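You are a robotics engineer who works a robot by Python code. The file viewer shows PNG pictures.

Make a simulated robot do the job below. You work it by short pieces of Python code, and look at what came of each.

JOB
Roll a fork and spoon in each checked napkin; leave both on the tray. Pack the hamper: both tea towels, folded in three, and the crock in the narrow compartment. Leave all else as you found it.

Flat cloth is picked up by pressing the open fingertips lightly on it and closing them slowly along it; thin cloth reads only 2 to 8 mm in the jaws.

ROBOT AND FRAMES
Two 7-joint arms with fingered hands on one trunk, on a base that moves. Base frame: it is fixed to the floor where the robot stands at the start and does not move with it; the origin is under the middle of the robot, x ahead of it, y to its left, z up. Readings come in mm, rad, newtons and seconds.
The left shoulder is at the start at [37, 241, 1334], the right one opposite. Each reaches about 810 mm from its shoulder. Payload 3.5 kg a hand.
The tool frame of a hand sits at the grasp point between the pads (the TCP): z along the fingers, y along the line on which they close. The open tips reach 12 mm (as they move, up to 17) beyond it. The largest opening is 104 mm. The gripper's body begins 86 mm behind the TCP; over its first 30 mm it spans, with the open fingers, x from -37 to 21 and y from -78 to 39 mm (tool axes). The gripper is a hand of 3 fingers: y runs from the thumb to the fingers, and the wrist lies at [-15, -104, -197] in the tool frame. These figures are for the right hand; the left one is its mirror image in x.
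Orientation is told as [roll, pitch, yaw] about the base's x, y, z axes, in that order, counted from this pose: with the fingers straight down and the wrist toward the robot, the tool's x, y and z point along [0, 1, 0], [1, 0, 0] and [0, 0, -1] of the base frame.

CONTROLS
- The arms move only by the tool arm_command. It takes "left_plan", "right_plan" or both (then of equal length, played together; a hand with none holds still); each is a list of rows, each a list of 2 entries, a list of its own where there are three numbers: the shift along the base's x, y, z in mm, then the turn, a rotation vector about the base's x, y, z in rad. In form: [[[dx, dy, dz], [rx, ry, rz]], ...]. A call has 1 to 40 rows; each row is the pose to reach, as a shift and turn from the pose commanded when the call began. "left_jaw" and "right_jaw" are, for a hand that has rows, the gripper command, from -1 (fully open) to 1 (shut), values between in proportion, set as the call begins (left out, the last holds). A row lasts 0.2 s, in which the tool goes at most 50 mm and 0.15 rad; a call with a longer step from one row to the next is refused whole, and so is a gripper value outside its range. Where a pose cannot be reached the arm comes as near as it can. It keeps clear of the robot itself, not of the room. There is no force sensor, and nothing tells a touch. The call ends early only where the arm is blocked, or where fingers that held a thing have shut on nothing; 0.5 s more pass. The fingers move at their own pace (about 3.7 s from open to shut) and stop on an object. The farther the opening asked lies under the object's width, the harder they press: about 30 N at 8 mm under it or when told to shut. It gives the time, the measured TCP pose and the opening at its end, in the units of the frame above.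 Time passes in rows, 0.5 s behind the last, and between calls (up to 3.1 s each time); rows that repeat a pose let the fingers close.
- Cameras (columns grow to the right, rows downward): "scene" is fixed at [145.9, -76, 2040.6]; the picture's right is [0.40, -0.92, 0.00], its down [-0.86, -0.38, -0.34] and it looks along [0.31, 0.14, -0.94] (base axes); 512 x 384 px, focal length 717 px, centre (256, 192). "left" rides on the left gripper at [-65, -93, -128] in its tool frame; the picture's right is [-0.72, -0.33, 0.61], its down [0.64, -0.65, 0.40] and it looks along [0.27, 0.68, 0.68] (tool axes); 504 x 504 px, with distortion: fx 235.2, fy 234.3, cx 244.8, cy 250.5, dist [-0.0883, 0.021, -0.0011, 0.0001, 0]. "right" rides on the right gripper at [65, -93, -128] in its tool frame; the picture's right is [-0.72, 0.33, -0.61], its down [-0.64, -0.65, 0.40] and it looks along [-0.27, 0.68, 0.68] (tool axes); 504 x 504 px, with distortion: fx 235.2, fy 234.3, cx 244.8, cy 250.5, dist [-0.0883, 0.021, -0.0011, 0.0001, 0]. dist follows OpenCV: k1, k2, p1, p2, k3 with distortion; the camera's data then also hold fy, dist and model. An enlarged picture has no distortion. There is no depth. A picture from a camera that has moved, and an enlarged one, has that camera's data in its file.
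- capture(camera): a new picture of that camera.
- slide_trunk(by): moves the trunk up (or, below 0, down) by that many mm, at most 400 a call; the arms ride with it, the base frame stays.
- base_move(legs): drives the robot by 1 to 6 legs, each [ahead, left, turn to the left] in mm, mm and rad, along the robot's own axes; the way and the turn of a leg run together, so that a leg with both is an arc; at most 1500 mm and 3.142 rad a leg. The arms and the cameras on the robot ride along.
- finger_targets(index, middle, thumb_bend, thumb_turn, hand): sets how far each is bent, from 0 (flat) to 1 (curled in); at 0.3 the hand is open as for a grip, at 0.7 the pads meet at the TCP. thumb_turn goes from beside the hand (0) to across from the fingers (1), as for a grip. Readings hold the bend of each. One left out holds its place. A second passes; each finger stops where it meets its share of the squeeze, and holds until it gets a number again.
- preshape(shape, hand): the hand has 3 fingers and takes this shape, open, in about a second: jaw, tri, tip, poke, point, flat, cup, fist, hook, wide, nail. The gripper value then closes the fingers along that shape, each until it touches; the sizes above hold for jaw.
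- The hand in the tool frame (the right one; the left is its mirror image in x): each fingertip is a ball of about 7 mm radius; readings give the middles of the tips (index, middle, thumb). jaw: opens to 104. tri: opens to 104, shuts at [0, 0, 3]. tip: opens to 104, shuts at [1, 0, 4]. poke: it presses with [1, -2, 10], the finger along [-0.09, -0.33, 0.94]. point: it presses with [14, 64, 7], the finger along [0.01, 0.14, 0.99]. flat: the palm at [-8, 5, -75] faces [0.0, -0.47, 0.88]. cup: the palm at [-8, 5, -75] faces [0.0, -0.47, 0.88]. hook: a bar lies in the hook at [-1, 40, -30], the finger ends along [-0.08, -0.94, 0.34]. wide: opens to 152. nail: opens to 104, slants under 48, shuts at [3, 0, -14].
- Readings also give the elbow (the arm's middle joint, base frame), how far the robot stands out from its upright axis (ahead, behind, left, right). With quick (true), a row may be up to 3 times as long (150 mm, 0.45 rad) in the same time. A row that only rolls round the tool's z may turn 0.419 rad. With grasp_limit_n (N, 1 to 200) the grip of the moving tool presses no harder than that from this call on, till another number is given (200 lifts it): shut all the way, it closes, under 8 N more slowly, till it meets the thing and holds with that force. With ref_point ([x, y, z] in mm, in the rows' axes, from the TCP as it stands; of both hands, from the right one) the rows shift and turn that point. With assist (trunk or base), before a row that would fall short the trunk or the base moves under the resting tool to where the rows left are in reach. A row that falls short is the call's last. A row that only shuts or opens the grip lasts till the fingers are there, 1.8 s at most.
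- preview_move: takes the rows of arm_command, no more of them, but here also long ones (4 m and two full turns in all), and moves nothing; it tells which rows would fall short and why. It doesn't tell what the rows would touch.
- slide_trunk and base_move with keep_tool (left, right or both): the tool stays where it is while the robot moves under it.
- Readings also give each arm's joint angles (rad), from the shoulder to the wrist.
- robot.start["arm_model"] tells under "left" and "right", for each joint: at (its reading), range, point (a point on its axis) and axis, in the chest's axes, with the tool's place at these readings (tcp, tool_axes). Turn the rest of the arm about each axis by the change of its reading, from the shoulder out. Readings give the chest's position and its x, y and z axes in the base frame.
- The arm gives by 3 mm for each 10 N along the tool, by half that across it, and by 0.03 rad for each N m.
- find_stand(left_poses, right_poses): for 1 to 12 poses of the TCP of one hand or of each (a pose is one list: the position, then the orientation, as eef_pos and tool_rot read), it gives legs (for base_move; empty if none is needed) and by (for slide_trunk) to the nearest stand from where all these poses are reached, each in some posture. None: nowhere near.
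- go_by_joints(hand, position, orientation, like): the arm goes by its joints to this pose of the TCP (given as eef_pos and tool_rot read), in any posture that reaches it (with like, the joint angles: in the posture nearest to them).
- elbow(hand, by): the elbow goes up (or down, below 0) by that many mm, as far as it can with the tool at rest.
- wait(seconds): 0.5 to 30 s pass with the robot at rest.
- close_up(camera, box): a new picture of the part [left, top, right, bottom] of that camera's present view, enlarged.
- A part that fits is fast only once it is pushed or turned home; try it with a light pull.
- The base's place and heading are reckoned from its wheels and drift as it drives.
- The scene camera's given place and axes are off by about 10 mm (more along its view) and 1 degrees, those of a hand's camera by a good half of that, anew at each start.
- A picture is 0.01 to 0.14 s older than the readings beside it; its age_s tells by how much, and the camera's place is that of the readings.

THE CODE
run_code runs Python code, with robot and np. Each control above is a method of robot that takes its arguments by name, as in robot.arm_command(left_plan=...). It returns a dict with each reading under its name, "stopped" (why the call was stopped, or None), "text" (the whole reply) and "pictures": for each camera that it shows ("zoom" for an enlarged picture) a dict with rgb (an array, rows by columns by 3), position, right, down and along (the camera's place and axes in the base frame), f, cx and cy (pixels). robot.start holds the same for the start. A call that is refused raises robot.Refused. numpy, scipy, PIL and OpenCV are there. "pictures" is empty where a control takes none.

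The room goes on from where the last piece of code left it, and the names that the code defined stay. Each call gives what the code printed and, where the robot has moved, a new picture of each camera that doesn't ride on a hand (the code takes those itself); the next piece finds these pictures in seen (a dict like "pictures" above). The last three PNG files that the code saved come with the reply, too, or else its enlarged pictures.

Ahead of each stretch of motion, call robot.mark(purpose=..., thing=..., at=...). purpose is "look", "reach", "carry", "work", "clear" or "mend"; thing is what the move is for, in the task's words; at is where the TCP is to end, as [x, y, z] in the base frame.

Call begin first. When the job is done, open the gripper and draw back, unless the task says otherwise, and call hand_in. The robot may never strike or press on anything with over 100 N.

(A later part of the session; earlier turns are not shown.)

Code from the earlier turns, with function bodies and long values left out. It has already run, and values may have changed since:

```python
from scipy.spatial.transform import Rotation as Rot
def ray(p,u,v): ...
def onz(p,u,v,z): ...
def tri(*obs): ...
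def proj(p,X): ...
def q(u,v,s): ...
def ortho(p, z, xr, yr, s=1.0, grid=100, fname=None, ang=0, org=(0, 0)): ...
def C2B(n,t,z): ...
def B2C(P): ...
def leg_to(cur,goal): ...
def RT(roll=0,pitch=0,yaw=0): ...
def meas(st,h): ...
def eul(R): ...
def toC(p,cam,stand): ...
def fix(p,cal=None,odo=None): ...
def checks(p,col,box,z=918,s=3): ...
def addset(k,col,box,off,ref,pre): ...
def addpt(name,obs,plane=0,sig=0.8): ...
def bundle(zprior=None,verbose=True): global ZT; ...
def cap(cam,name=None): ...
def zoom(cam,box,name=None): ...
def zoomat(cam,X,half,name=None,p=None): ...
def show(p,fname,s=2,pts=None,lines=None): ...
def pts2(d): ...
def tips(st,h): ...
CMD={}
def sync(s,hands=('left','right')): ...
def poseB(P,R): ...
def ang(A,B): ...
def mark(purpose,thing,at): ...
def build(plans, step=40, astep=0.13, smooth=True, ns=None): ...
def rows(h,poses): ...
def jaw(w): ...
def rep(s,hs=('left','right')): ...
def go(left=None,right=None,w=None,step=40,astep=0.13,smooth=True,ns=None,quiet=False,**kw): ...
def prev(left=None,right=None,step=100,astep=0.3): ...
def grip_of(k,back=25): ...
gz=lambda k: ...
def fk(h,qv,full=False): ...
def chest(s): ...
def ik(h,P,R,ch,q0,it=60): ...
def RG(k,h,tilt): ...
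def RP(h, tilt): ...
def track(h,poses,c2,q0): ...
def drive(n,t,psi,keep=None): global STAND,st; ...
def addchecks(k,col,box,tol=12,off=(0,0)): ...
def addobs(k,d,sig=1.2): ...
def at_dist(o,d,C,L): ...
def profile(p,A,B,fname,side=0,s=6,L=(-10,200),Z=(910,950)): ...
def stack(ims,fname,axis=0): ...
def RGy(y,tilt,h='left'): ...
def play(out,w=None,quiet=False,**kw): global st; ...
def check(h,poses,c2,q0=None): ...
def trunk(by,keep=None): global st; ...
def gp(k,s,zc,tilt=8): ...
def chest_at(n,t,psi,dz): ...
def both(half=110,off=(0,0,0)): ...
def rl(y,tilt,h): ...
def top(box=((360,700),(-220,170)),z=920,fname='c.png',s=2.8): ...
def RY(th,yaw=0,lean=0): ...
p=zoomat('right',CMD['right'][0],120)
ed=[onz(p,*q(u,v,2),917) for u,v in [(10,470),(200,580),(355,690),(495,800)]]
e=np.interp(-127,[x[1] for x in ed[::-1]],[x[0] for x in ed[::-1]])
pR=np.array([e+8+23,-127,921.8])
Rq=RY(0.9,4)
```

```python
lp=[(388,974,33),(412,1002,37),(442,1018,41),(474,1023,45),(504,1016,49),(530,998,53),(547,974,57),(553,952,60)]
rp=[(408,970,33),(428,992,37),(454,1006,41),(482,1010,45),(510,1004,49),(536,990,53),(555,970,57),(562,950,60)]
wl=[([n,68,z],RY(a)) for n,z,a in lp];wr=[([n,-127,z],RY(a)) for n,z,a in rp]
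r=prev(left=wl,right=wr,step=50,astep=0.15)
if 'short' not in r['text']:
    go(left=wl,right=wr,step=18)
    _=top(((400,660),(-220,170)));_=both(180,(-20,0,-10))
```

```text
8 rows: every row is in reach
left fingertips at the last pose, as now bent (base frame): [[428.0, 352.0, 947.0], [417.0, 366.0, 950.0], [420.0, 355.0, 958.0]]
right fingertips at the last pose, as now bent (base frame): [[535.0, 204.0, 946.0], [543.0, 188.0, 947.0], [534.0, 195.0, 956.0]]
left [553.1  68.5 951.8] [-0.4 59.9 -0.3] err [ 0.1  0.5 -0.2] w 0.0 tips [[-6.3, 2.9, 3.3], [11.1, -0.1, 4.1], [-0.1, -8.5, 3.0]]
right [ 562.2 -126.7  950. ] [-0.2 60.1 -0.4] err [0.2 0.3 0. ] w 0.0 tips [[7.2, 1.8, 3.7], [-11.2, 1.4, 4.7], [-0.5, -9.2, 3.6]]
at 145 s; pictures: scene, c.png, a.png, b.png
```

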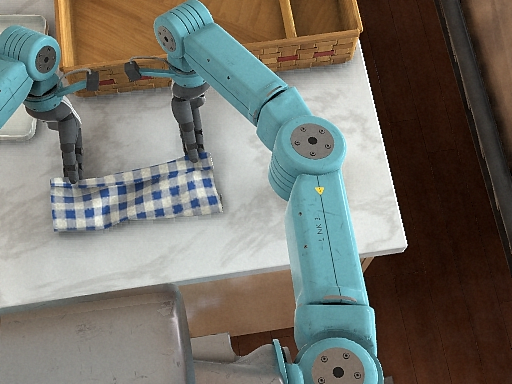

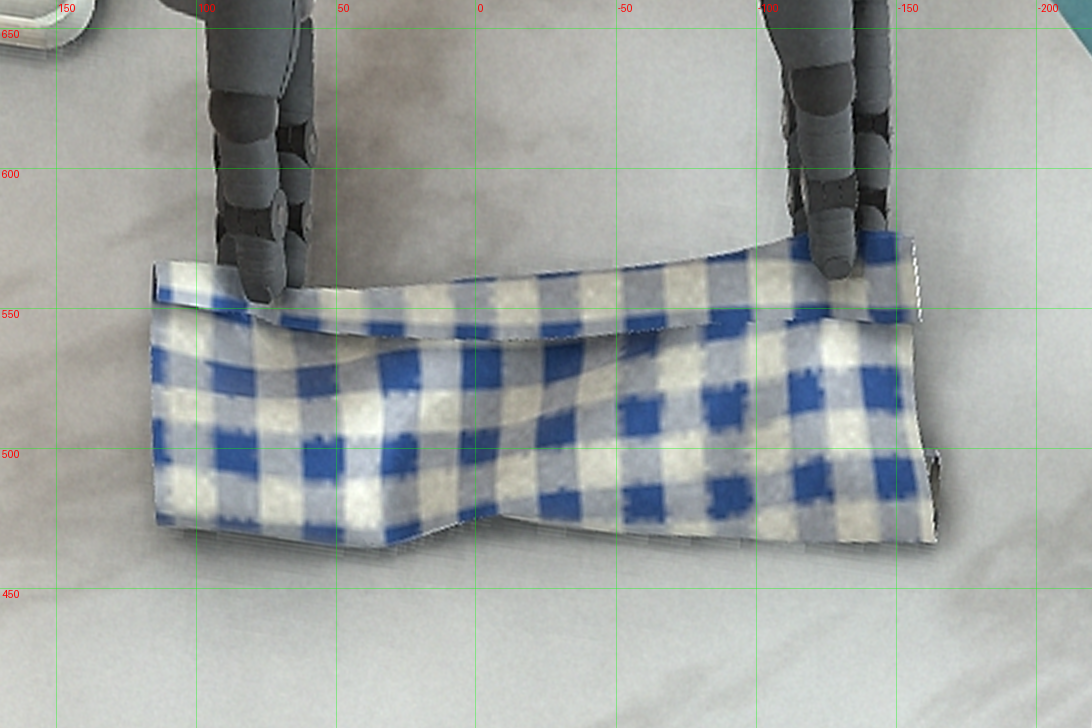

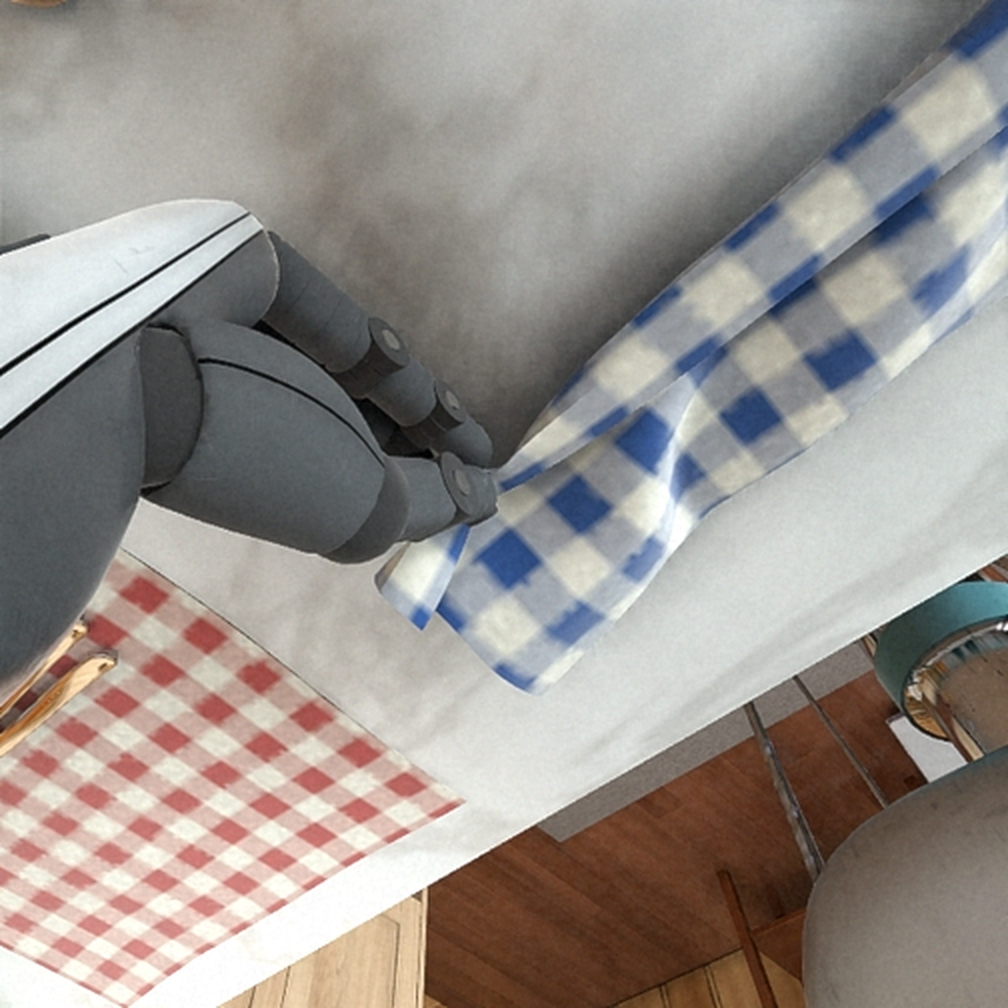

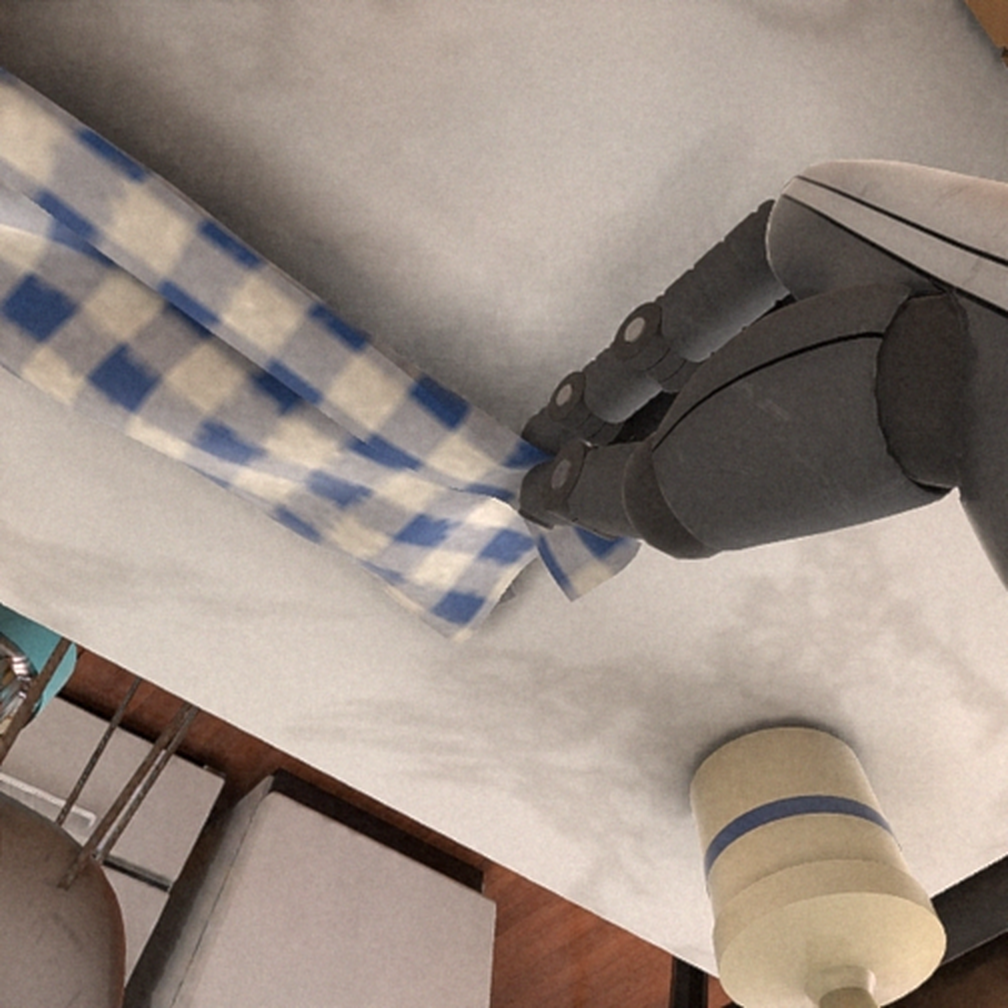

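```python
mark('clear','blue napkin',[570,68,985])
Pl=CMD['left'][0];Pr=CMD['right'][0]
go(left=[(Pl+[2,0,2],RY(57)),(Pl+[22,0,0],RY(45)),(Pl+[32,0,12],RY(30)),(Pl+[10,-5,45],RY(10))],right=[(Pr+[2,0,3],RY(57)),(Pr+[22,0,0],RY(45)),(Pr+[36,0,12],RY(30)),(Pr+[10,8,45],RY(10))],w=26,ns=[4,0,0,0],step=[5,10,12,20])
_=top(((400,660),(-220,170)));_=both(200,(-30,0,-60))
```

```text
left [562.5  62.9 997.1] [-0.4 10.  -0.2] err [-0.5 -0.1  0.1] w 24.3 tips [[-6.3, 20.0, 4.6], [11.6, 19.8, 4.1], [0.5, -20.6, 2.5]]
right [ 572.4 -118.8  995.3] [0.2 9.8 0. ] err [0.4 0.2 0.3] w 25.1 tips [[6.5, 20.4, 3.8], [-11.2, 19.8, 4.7], [0.3, -20.8, 3.5]]
at 148 s; pictures: scene, c.png, a.png, b.png
```

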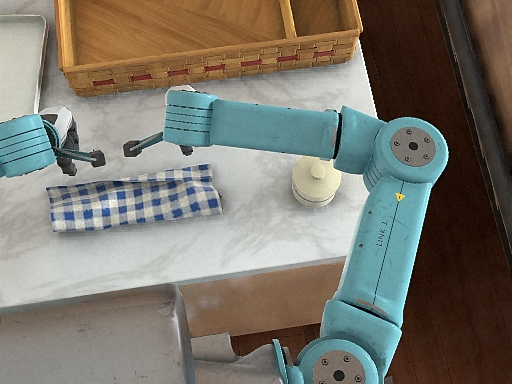

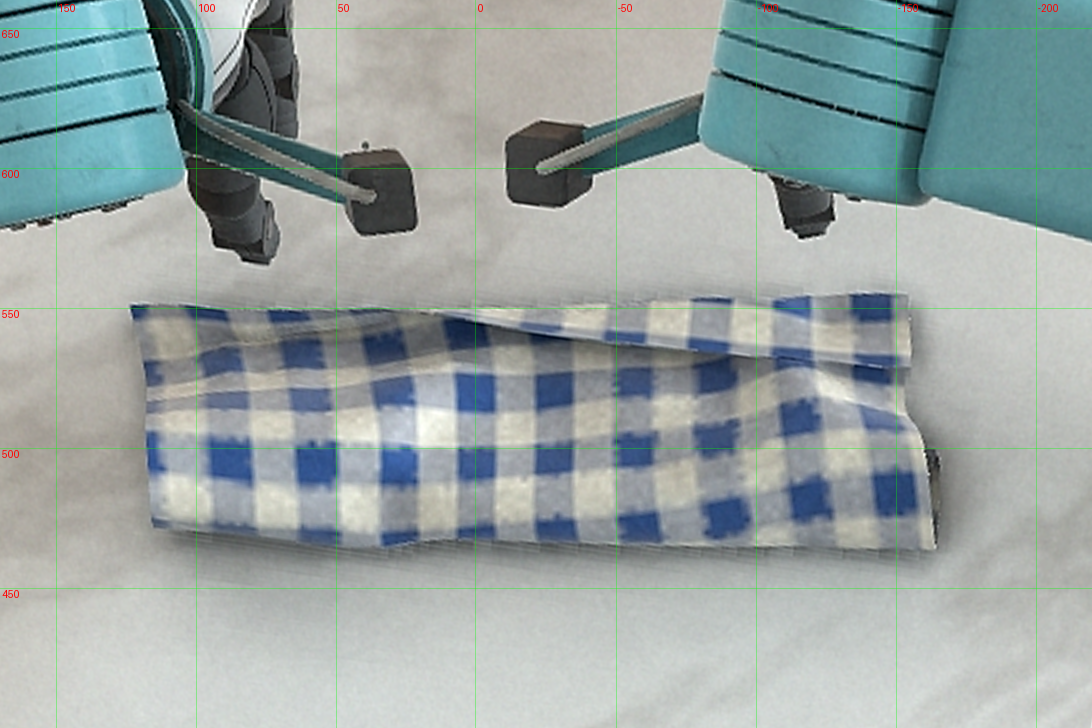

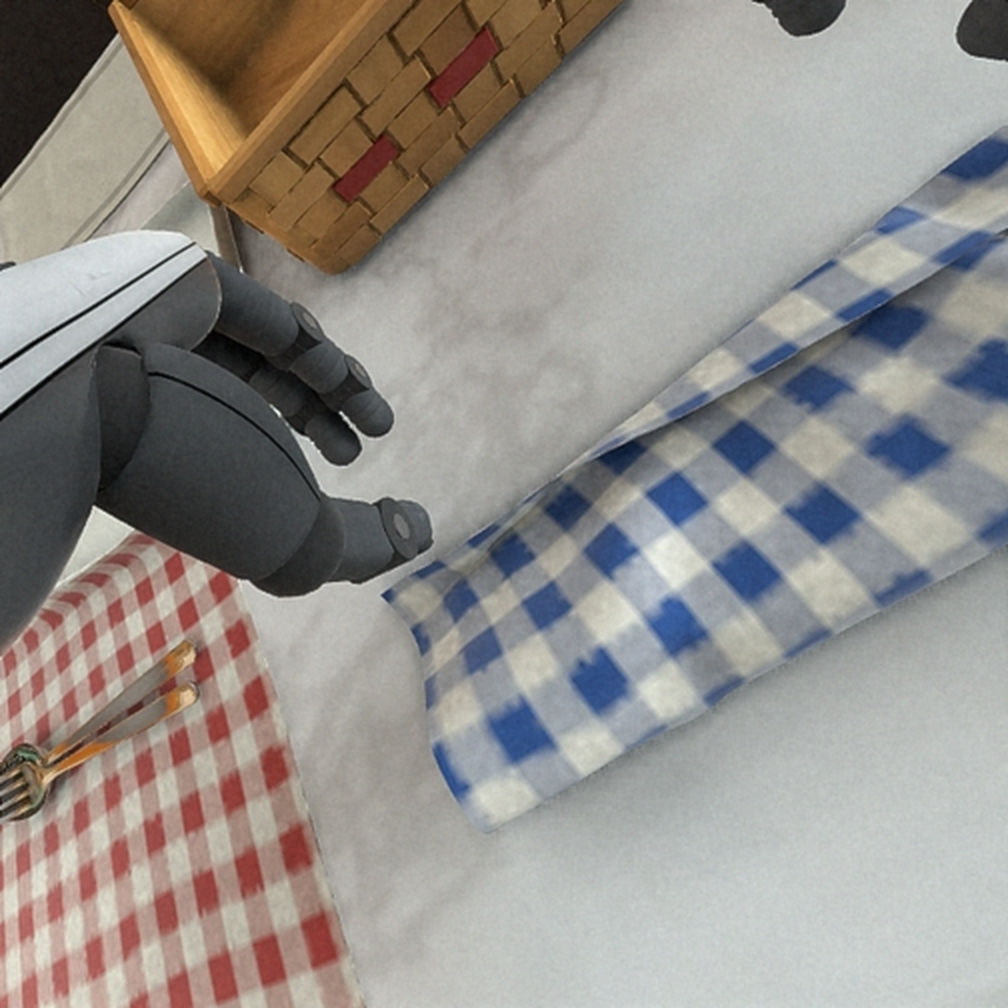

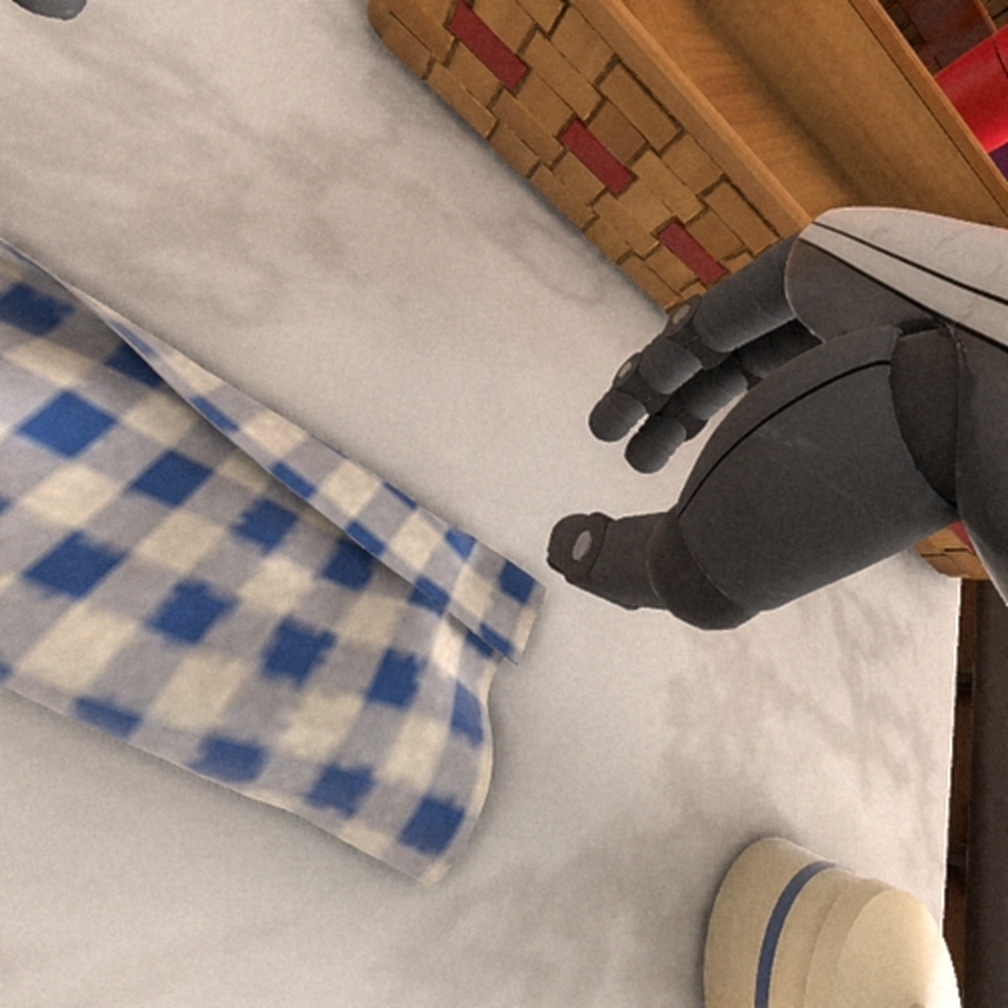

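```python
zl,zr=_;ps=top(((400,660),(-220,170)))
def sp(p,n,t,z=920): return (p,*proj(p,[n,t,z])[0])
print('hem corner',tri((zr,*q(518,663,2)),sp(ps,529,-155)))
print('crease corner',tri((zr,*q(545,587,2)),sp(ps,555,-154)))
print('near right',tri((zr,*q(428,883,2)),sp(ps,464,-164)))
print('top right',tri((zr,*q(492,742,2)),sp(ps,503,-159)))
print('check (515,-115)',tri((zr,*q(395,680,2)),sp(ps,513,-115)),tri((zr,*q(297,650,2)),sp(ps,505,-86)),tri((zr,*q(337,787,2)),sp(ps,483,-119)),tri((zr,*q(190,612,2)),sp(ps,498,-56)))
print('left corner',tri((zl,*q(383,596,2)),sp(ps,551,123)))
for a,b in [((510,729),(497,88)),((600,677),(494,57)),((682,630),(494,28)),((745,570),(494,-1)),((612,548),(518,31)),((545,603),(518,60)),((477,648),(517,90))]: print(tri((zl,*q(*a,2)),sp(ps,*b)))
```

```text
hem corner (array([ 527.335, -155.379,  926.242]), [0.8, 0.8])
crease corner (array([ 556.119, -154.231,  918.806]), [0.6, 0.6])
near right (array([ 464.111, -164.57 ,  921.467]), [0.8, 0.8])
top right (array([ 502.469, -159.98 ,  925.453]), [1.7, 1.7])
check (515,-115) (array([ 505.344, -115.536,  940.395]), [0.1, 0.1]) (array([499.513, -86.964, 935.217]), [0.1, 0.1]) (array([ 477.385, -119.269,  935.943]), [0.2, 0.2]) (array([494.722, -57.251, 929.372]), [0.5, 0.5])
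left corner (array([548.512, 121.553, 925.305]), [0.3, 0.3])
(array([484.39 ,  81.29 , 957.661]), [1.4, 1.4])
(array([484.451,  52.095, 946.949]), [0.0, 0.0])
(array([484.254,  23.363, 947.511]), [0.3, 0.3])
(array([488.897,  -2.275, 933.864]), [0.6, 0.6])
(array([513.94 ,  28.219, 930.891]), [1.0, 1.0])
(array([510.234,  56.093, 940.554]), [0.1, 0.1])
(array([509.569,  86.061, 941.007]), [0.6, 0.6])
at 148 s; pictures: c.png
```

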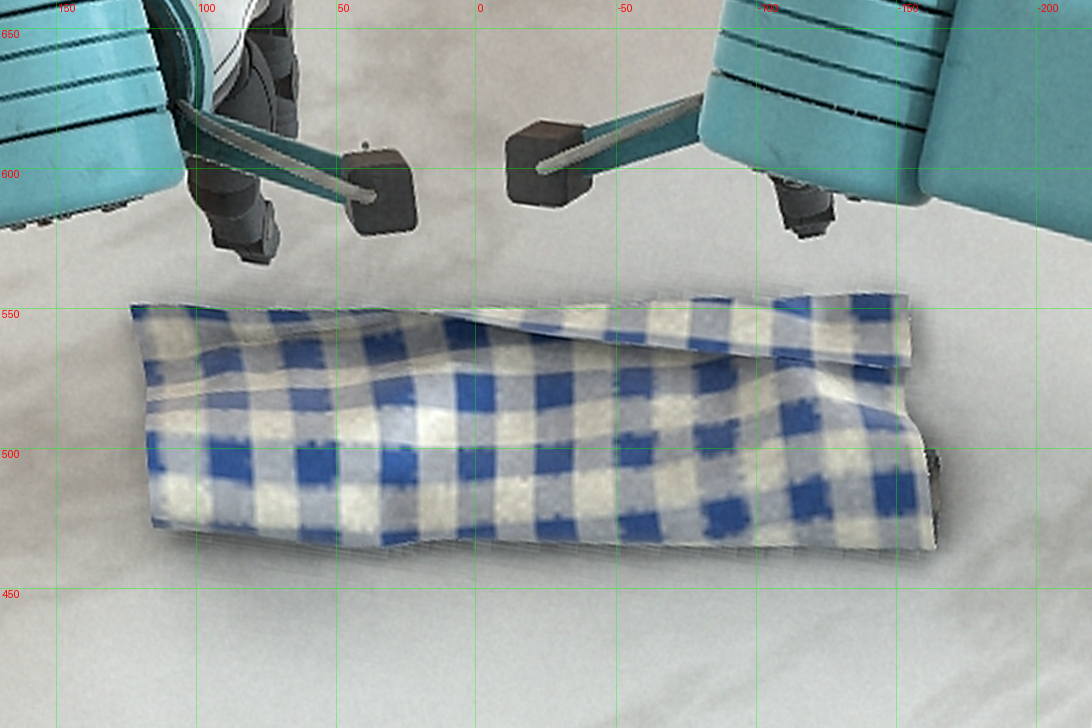

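```python
mark('work','blue napkin',[612,-100,929])
Rq=RY(-4)
go(right=[([545,-102,958],Rq),([538,-100,941],Rq),([544,-100,931],Rq),([560,-100,929],Rq),([612,-100,929],Rq)],step=[25,10,6,8,13])
mark('reach','blue napkin roll',[490,-105,930])
RLg,RRg=RY(0,0,-6),RY(0,0,6)
go(left=[([550,60,1000],RY(6,0,-2)),([520,54,1000],RY(3,0,-4)),([490,50,985],RLg)],right=[([615,-102,950],Rq),([560,-105,980],RY(0,0,3)),([492,-105,975],RRg)],w=66,step=25)
ps=top(((400,660),(-220,170)));zl,zr=both(200,(20,0,-50))
```

```text
right [612.2 -99.6 928.8] [ 0.2 -3.8 -0.1] err [ 0.2  0.4 -0.2] w 25.1 tips [[6.5, 20.4, 3.8], [-11.2, 19.8, 4.7], [0.3, -20.8, 3.5]]
left [489.8  50.  985.3] [-6.   0.1 -0.1] err [-0.2  0.   0.3] w 66.7 tips [[-6.1, 40.4, 3.4], [10.9, 39.9, 4.4], [0.0, -41.7, 3.6]]
right [ 491.9 -105.4  975. ] [ 5.9  0.1 -0.1] err [-0.1 -0.4  0. ] w 66.7 tips [[6.2, 40.7, 3.5], [-10.7, 40.1, 4.0], [0.6, -41.2, 3.0]]
at 153 s; pictures: scene, c.png, a.png, b.png
```

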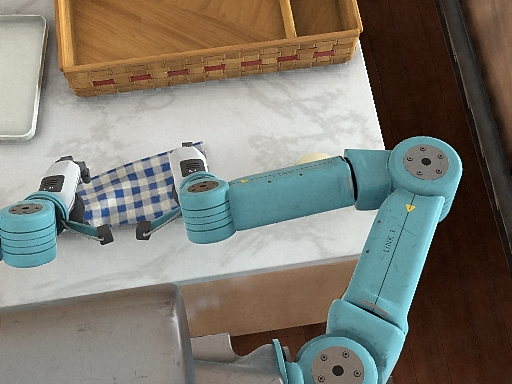

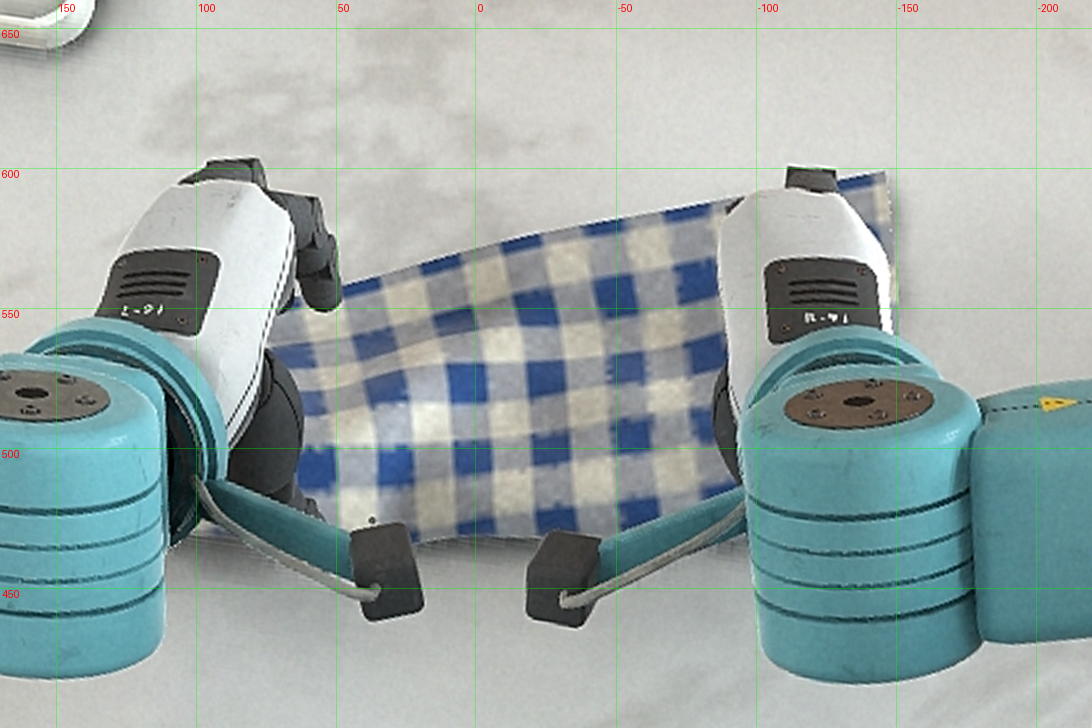

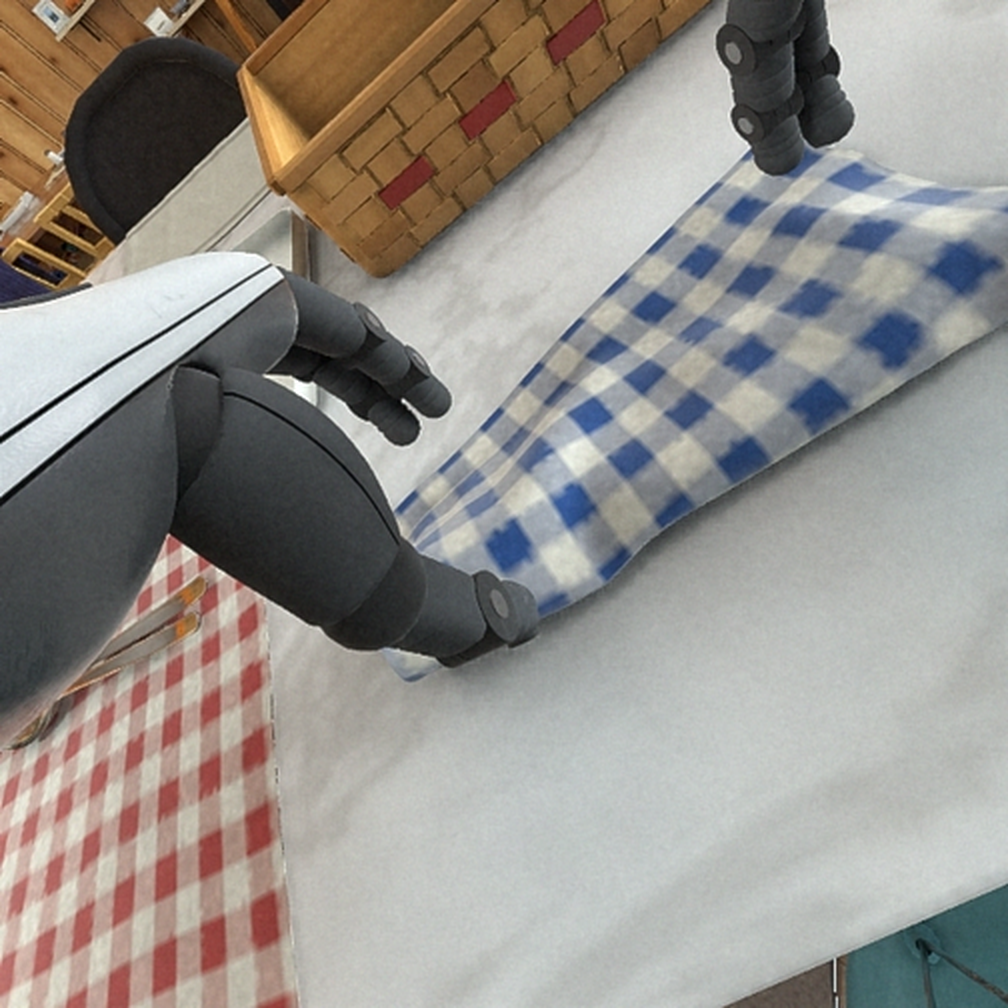

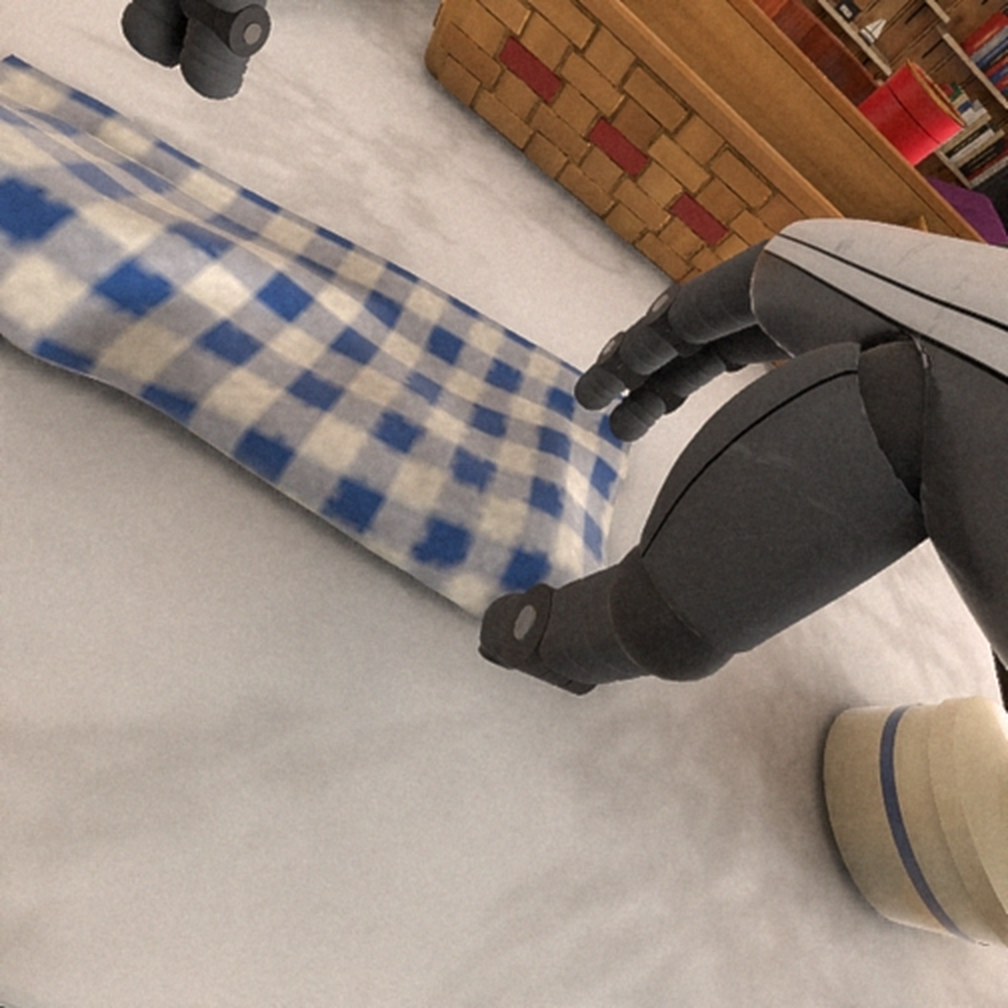

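```python
gl,gr=np.array([489,50,931.]),np.array([491,-100,929.])
go(left=[(gl+[0,0,15],RLg),(gl,RLg)],right=[(gr+[0,0,15],RRg),(gr,RRg)],step=[20,8])
go(left=[(gl,RLg)],right=[(gr,RRg)],ns=[12],w=0,grasp_limit_n=10,smooth=False)
zl,zr=both(150,(0,0,0))
```

```text
left [488.7  50.  930.9] [-5.9  0.2 -0.2] err [-0.3  0.  -0.1] w 66.7 tips [[-6.1, 40.4, 3.4], [10.9, 39.9, 4.4], [0.0, -41.7, 3.6]]
right [ 491.3 -100.   929. ] [ 5.9  0.  -0.1] err [ 0.3 -0.   0. ] w 66.7 tips [[6.2, 40.7, 3.5], [-10.7, 40.1, 4.0], [0.6, -41.2, 3.0]]
left [488.8  50.4 930.8] [-5.9  0.2  0. ] err [-0.2  0.4 -0.2] w 2.2 tips [[-6.1, 9.1, 5.1], [11.3, 0.8, 3.7], [-3.0, -16.1, 3.2]]
right [ 491.1 -100.   929.9] [5.9 0.  0. ] err [0.1 0.  0.9] w 0.0 tips [[4.5, 2.5, 4.4], [-11.6, 3.9, 4.7], [0.2, -15.2, 4.3]]
at 159 s; pictures: scene, a.png, b.png
```

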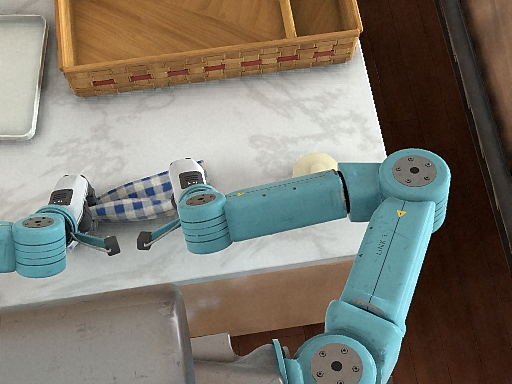

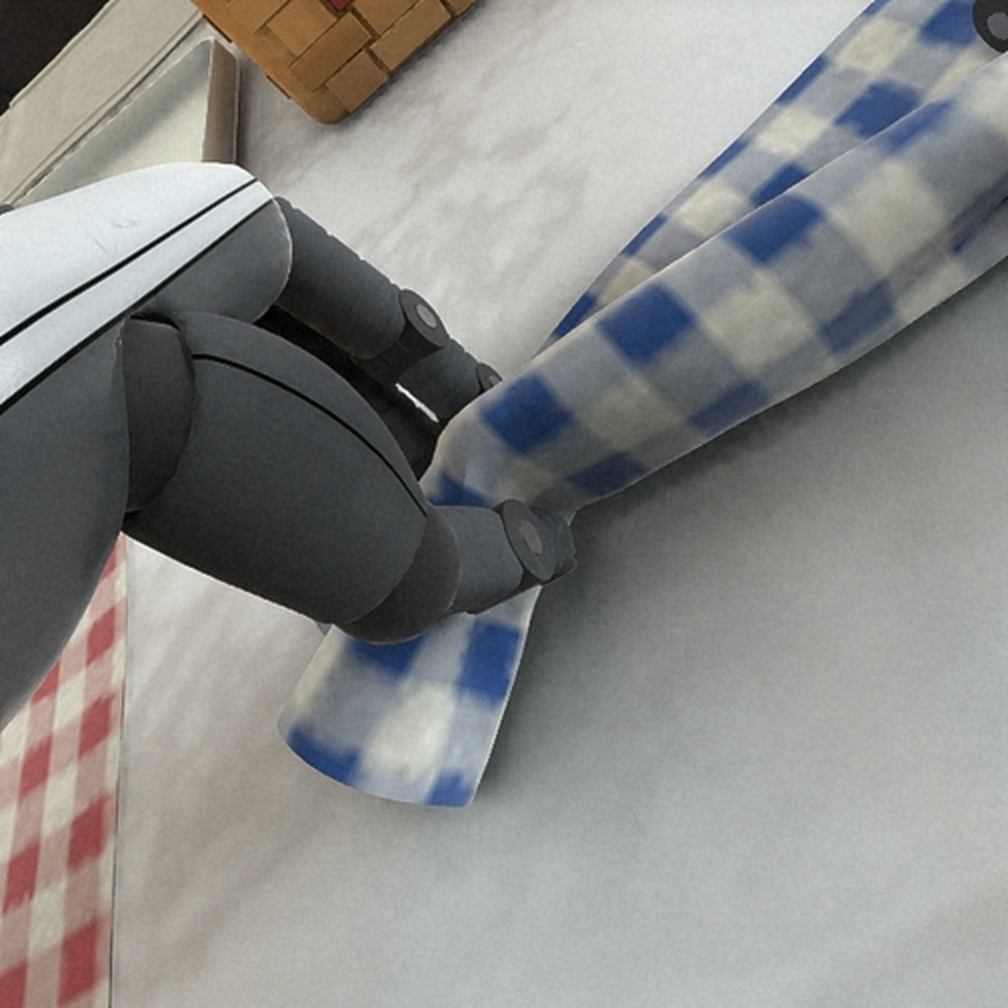

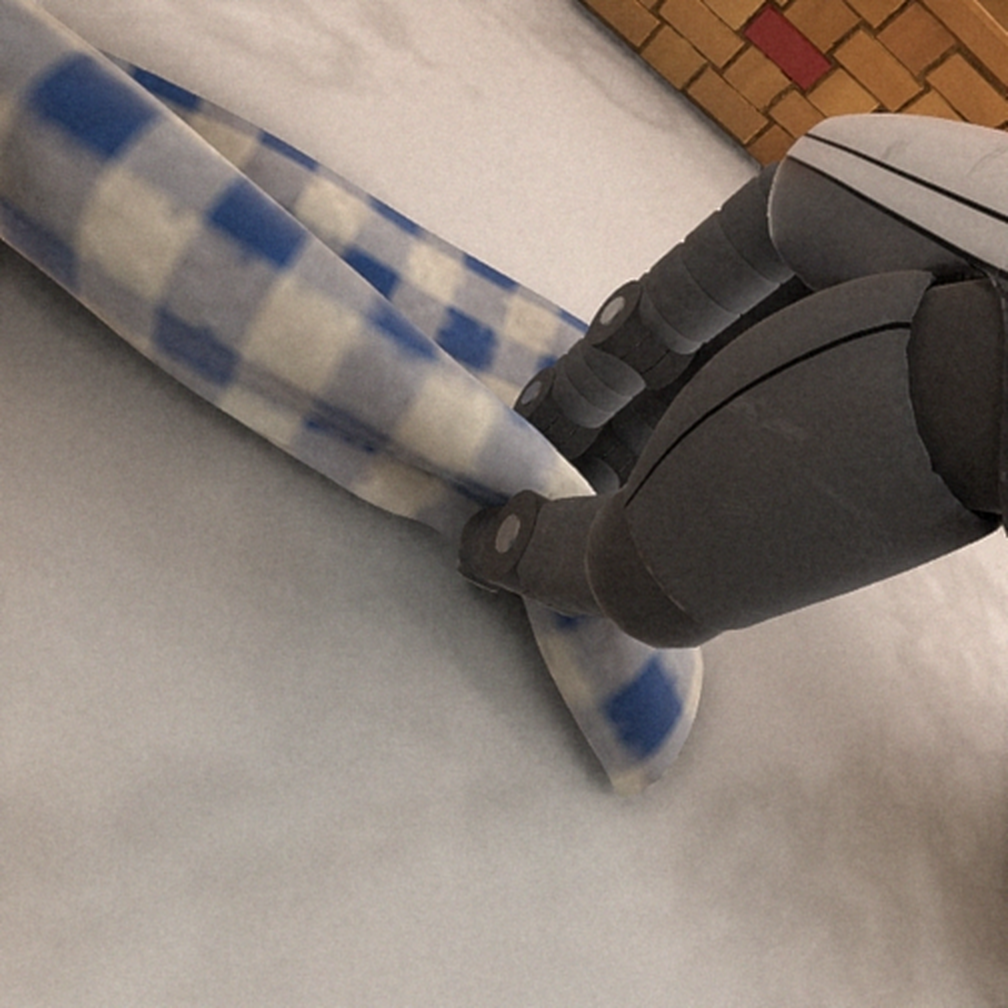

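```python
mark('carry','blue napkin roll',[822,344,932])
go(left=[(gl+[0,0,15],RLg),(gl+[15,0,75],RLg)],right=[(gr+[0,0,15],RRg),(gr+[15,0,75],RRg)],step=[8,20])
ps=top(((400,660),(-220,170)),z=1000);zl,zr=both(200,(0,0,0))
```

```text
left [ 504.    50.9 1006. ] [-5.9  0.2 -0.1] err [0.  0.9 0. ] w 2.2 tips [[-6.1, 9.1, 5.1], [10.7, -0.5, 3.8], [-3.0, -16.1, 3.2]]
right [ 506.1  -99.7 1004.6] [5.9 0.  0. ] err [0.1 0.3 0.6] w 0.0 tips [[4.5, 2.5, 4.4], [-11.6, 3.9, 4.7], [0.2, -15.2, 4.3]]
at 162 s; pictures: scene, c.png, a.png, b.png
```

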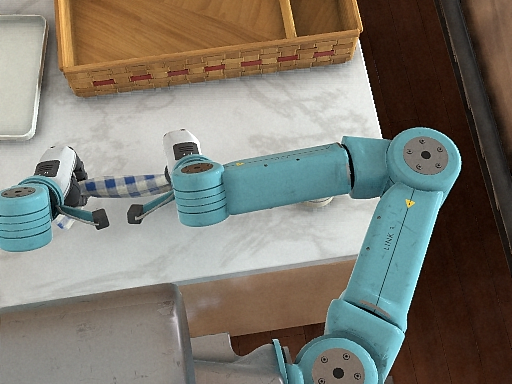

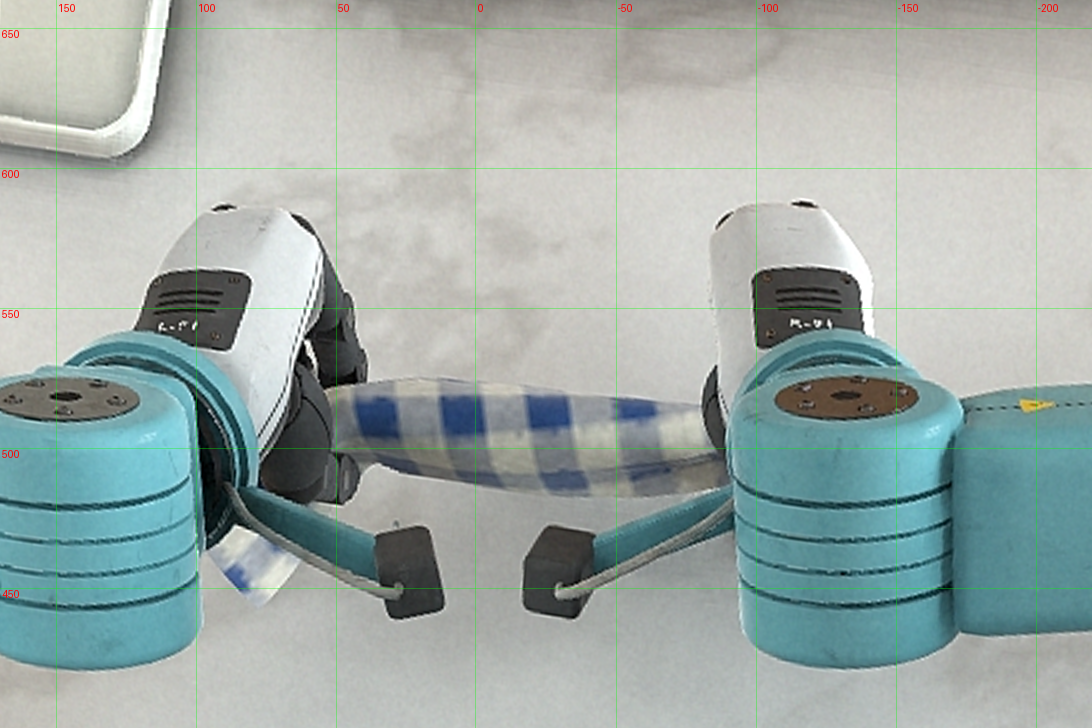

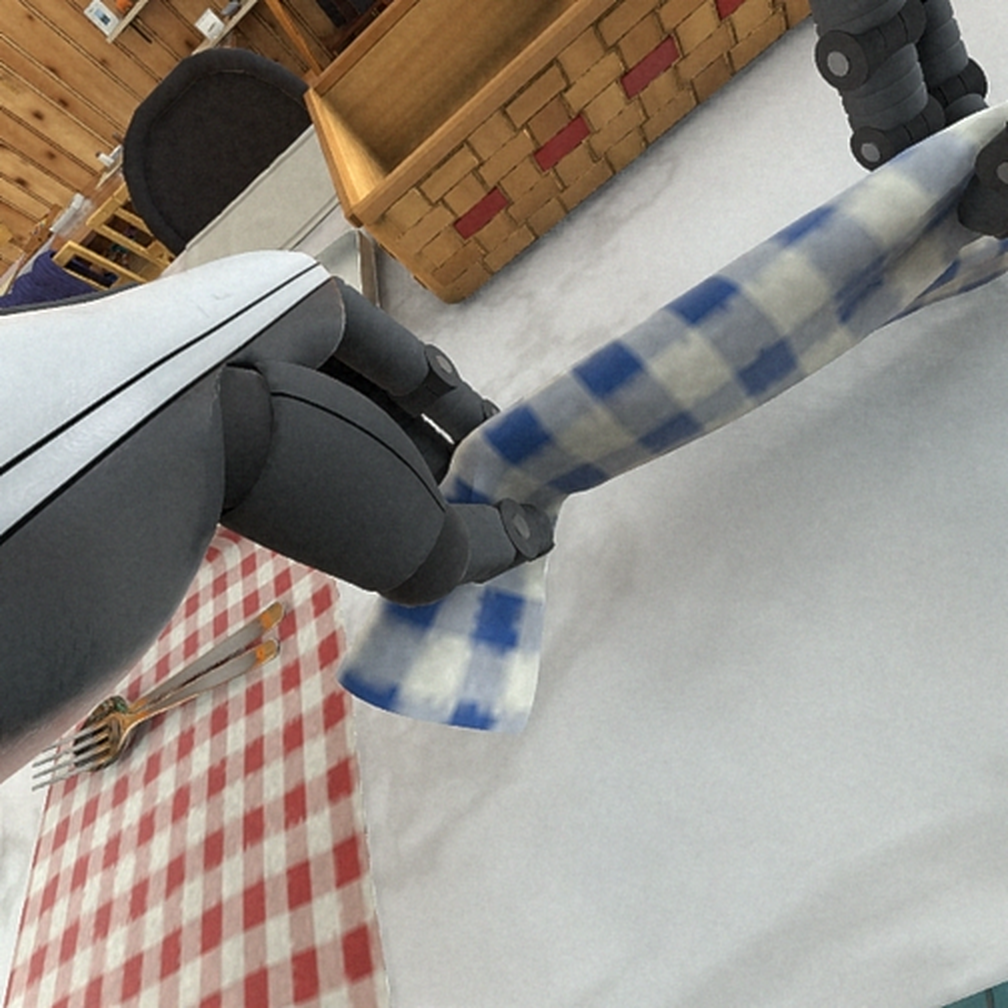

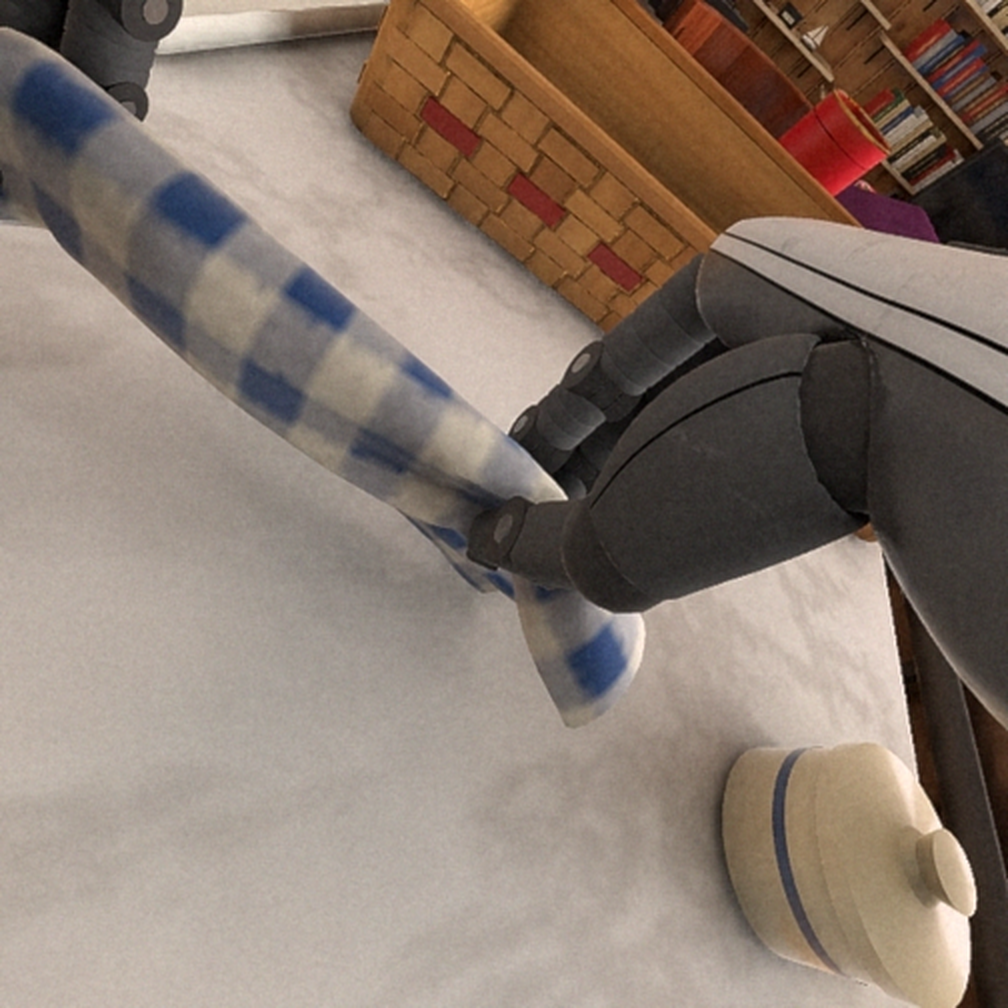

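```python
TY=-9.4
def pair(c,half,th,yaw,lean=6,zoff=-1.8):
    Rz=Rot.from_euler('z',yaw,degrees=True).as_matrix();c=np.array(c,float)
    return (c+Rz@[-1,half,0],Rz@RY(th,0,-lean)),(c+Rz@[1,-half,0]+[0,0,zoff],Rz@RY(th,0,lean))
def onaxis(n): return 276-(n-778)*np.tan(np.radians(9.4))
c2=chest_at(100,322,0,-95)
seq=[pair([n,onaxis(n)-3,z],75,th,TY) for n,z,th in [(735,990,-5),(745,972,-8),(765,955,-12),(788,942,-15),(806,936,-15)]]
print(check('left',[a for a,b in seq],c2),check('right',[b for a,b in seq],c2))
mark('carry','blue napkin roll',seq[-1][0][0])
go(left=[(CMD['left'][0]+[25,0,20],RLg)],right=[(CMD['right'][0]+[25,0,20],RRg)],step=20)
drive(98,322,0)
show(cap('left','L15'),'a.png');show(cap('right','R15'),'b.png')
```

```text
[(0, 1.2, -1.3, 1067), (0, 1.2, -1.2, 1058), (0, 1.1, -1.1, 1056), (0, 0.9, -0.9, 1067), (0, 0.7, -0.8, 1092)] [(0, 1.5, -1.4, 1094), (0, 1.5, -1.3, 1084), (0, 1.4, -1.2, 1077), (0, 1.3, -1.1, 1076), (0, 1.2, -1.0, 1082)]
left [ 528.7   49.9 1026.1] [-5.9  0.3 -0.1] err [-0.3 -0.1  0.1] w 1.6 tips [[-6.1, 9.1, 5.1], [10.7, -0.5, 3.8], [-3.0, -16.1, 3.2]]
right [ 531.1 -100.6 1024.3] [5.9 0.1 0. ] err [ 0.1 -0.6  0.3] w 0.0 tips [[4.5, 2.5, 4.4], [-11.6, 3.9, 4.7], [0.2, -15.2, 4.3]]
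base [ 90.6 326.6   0. ] -0.1 None
left [ 538.5  384.8 1025.8] [-5.9  0.1 -0.6] err [0. 0. 0.] w 1.6 tips [[-6.1, 9.1, 5.1], [10.7, -0.5, 3.8], [-3.0, -16.1, 3.2]]
right [ 539.2  234.3 1024.2] [ 5.9  0.  -0.6] err [0. 0. 0.] w 0.0 tips [[4.5, 2.5, 4.4], [-11.6, 3.9, 4.7], [0.2, -15.2, 4.3]]
at 165 s; pictures: scene, a.png, b.png
```

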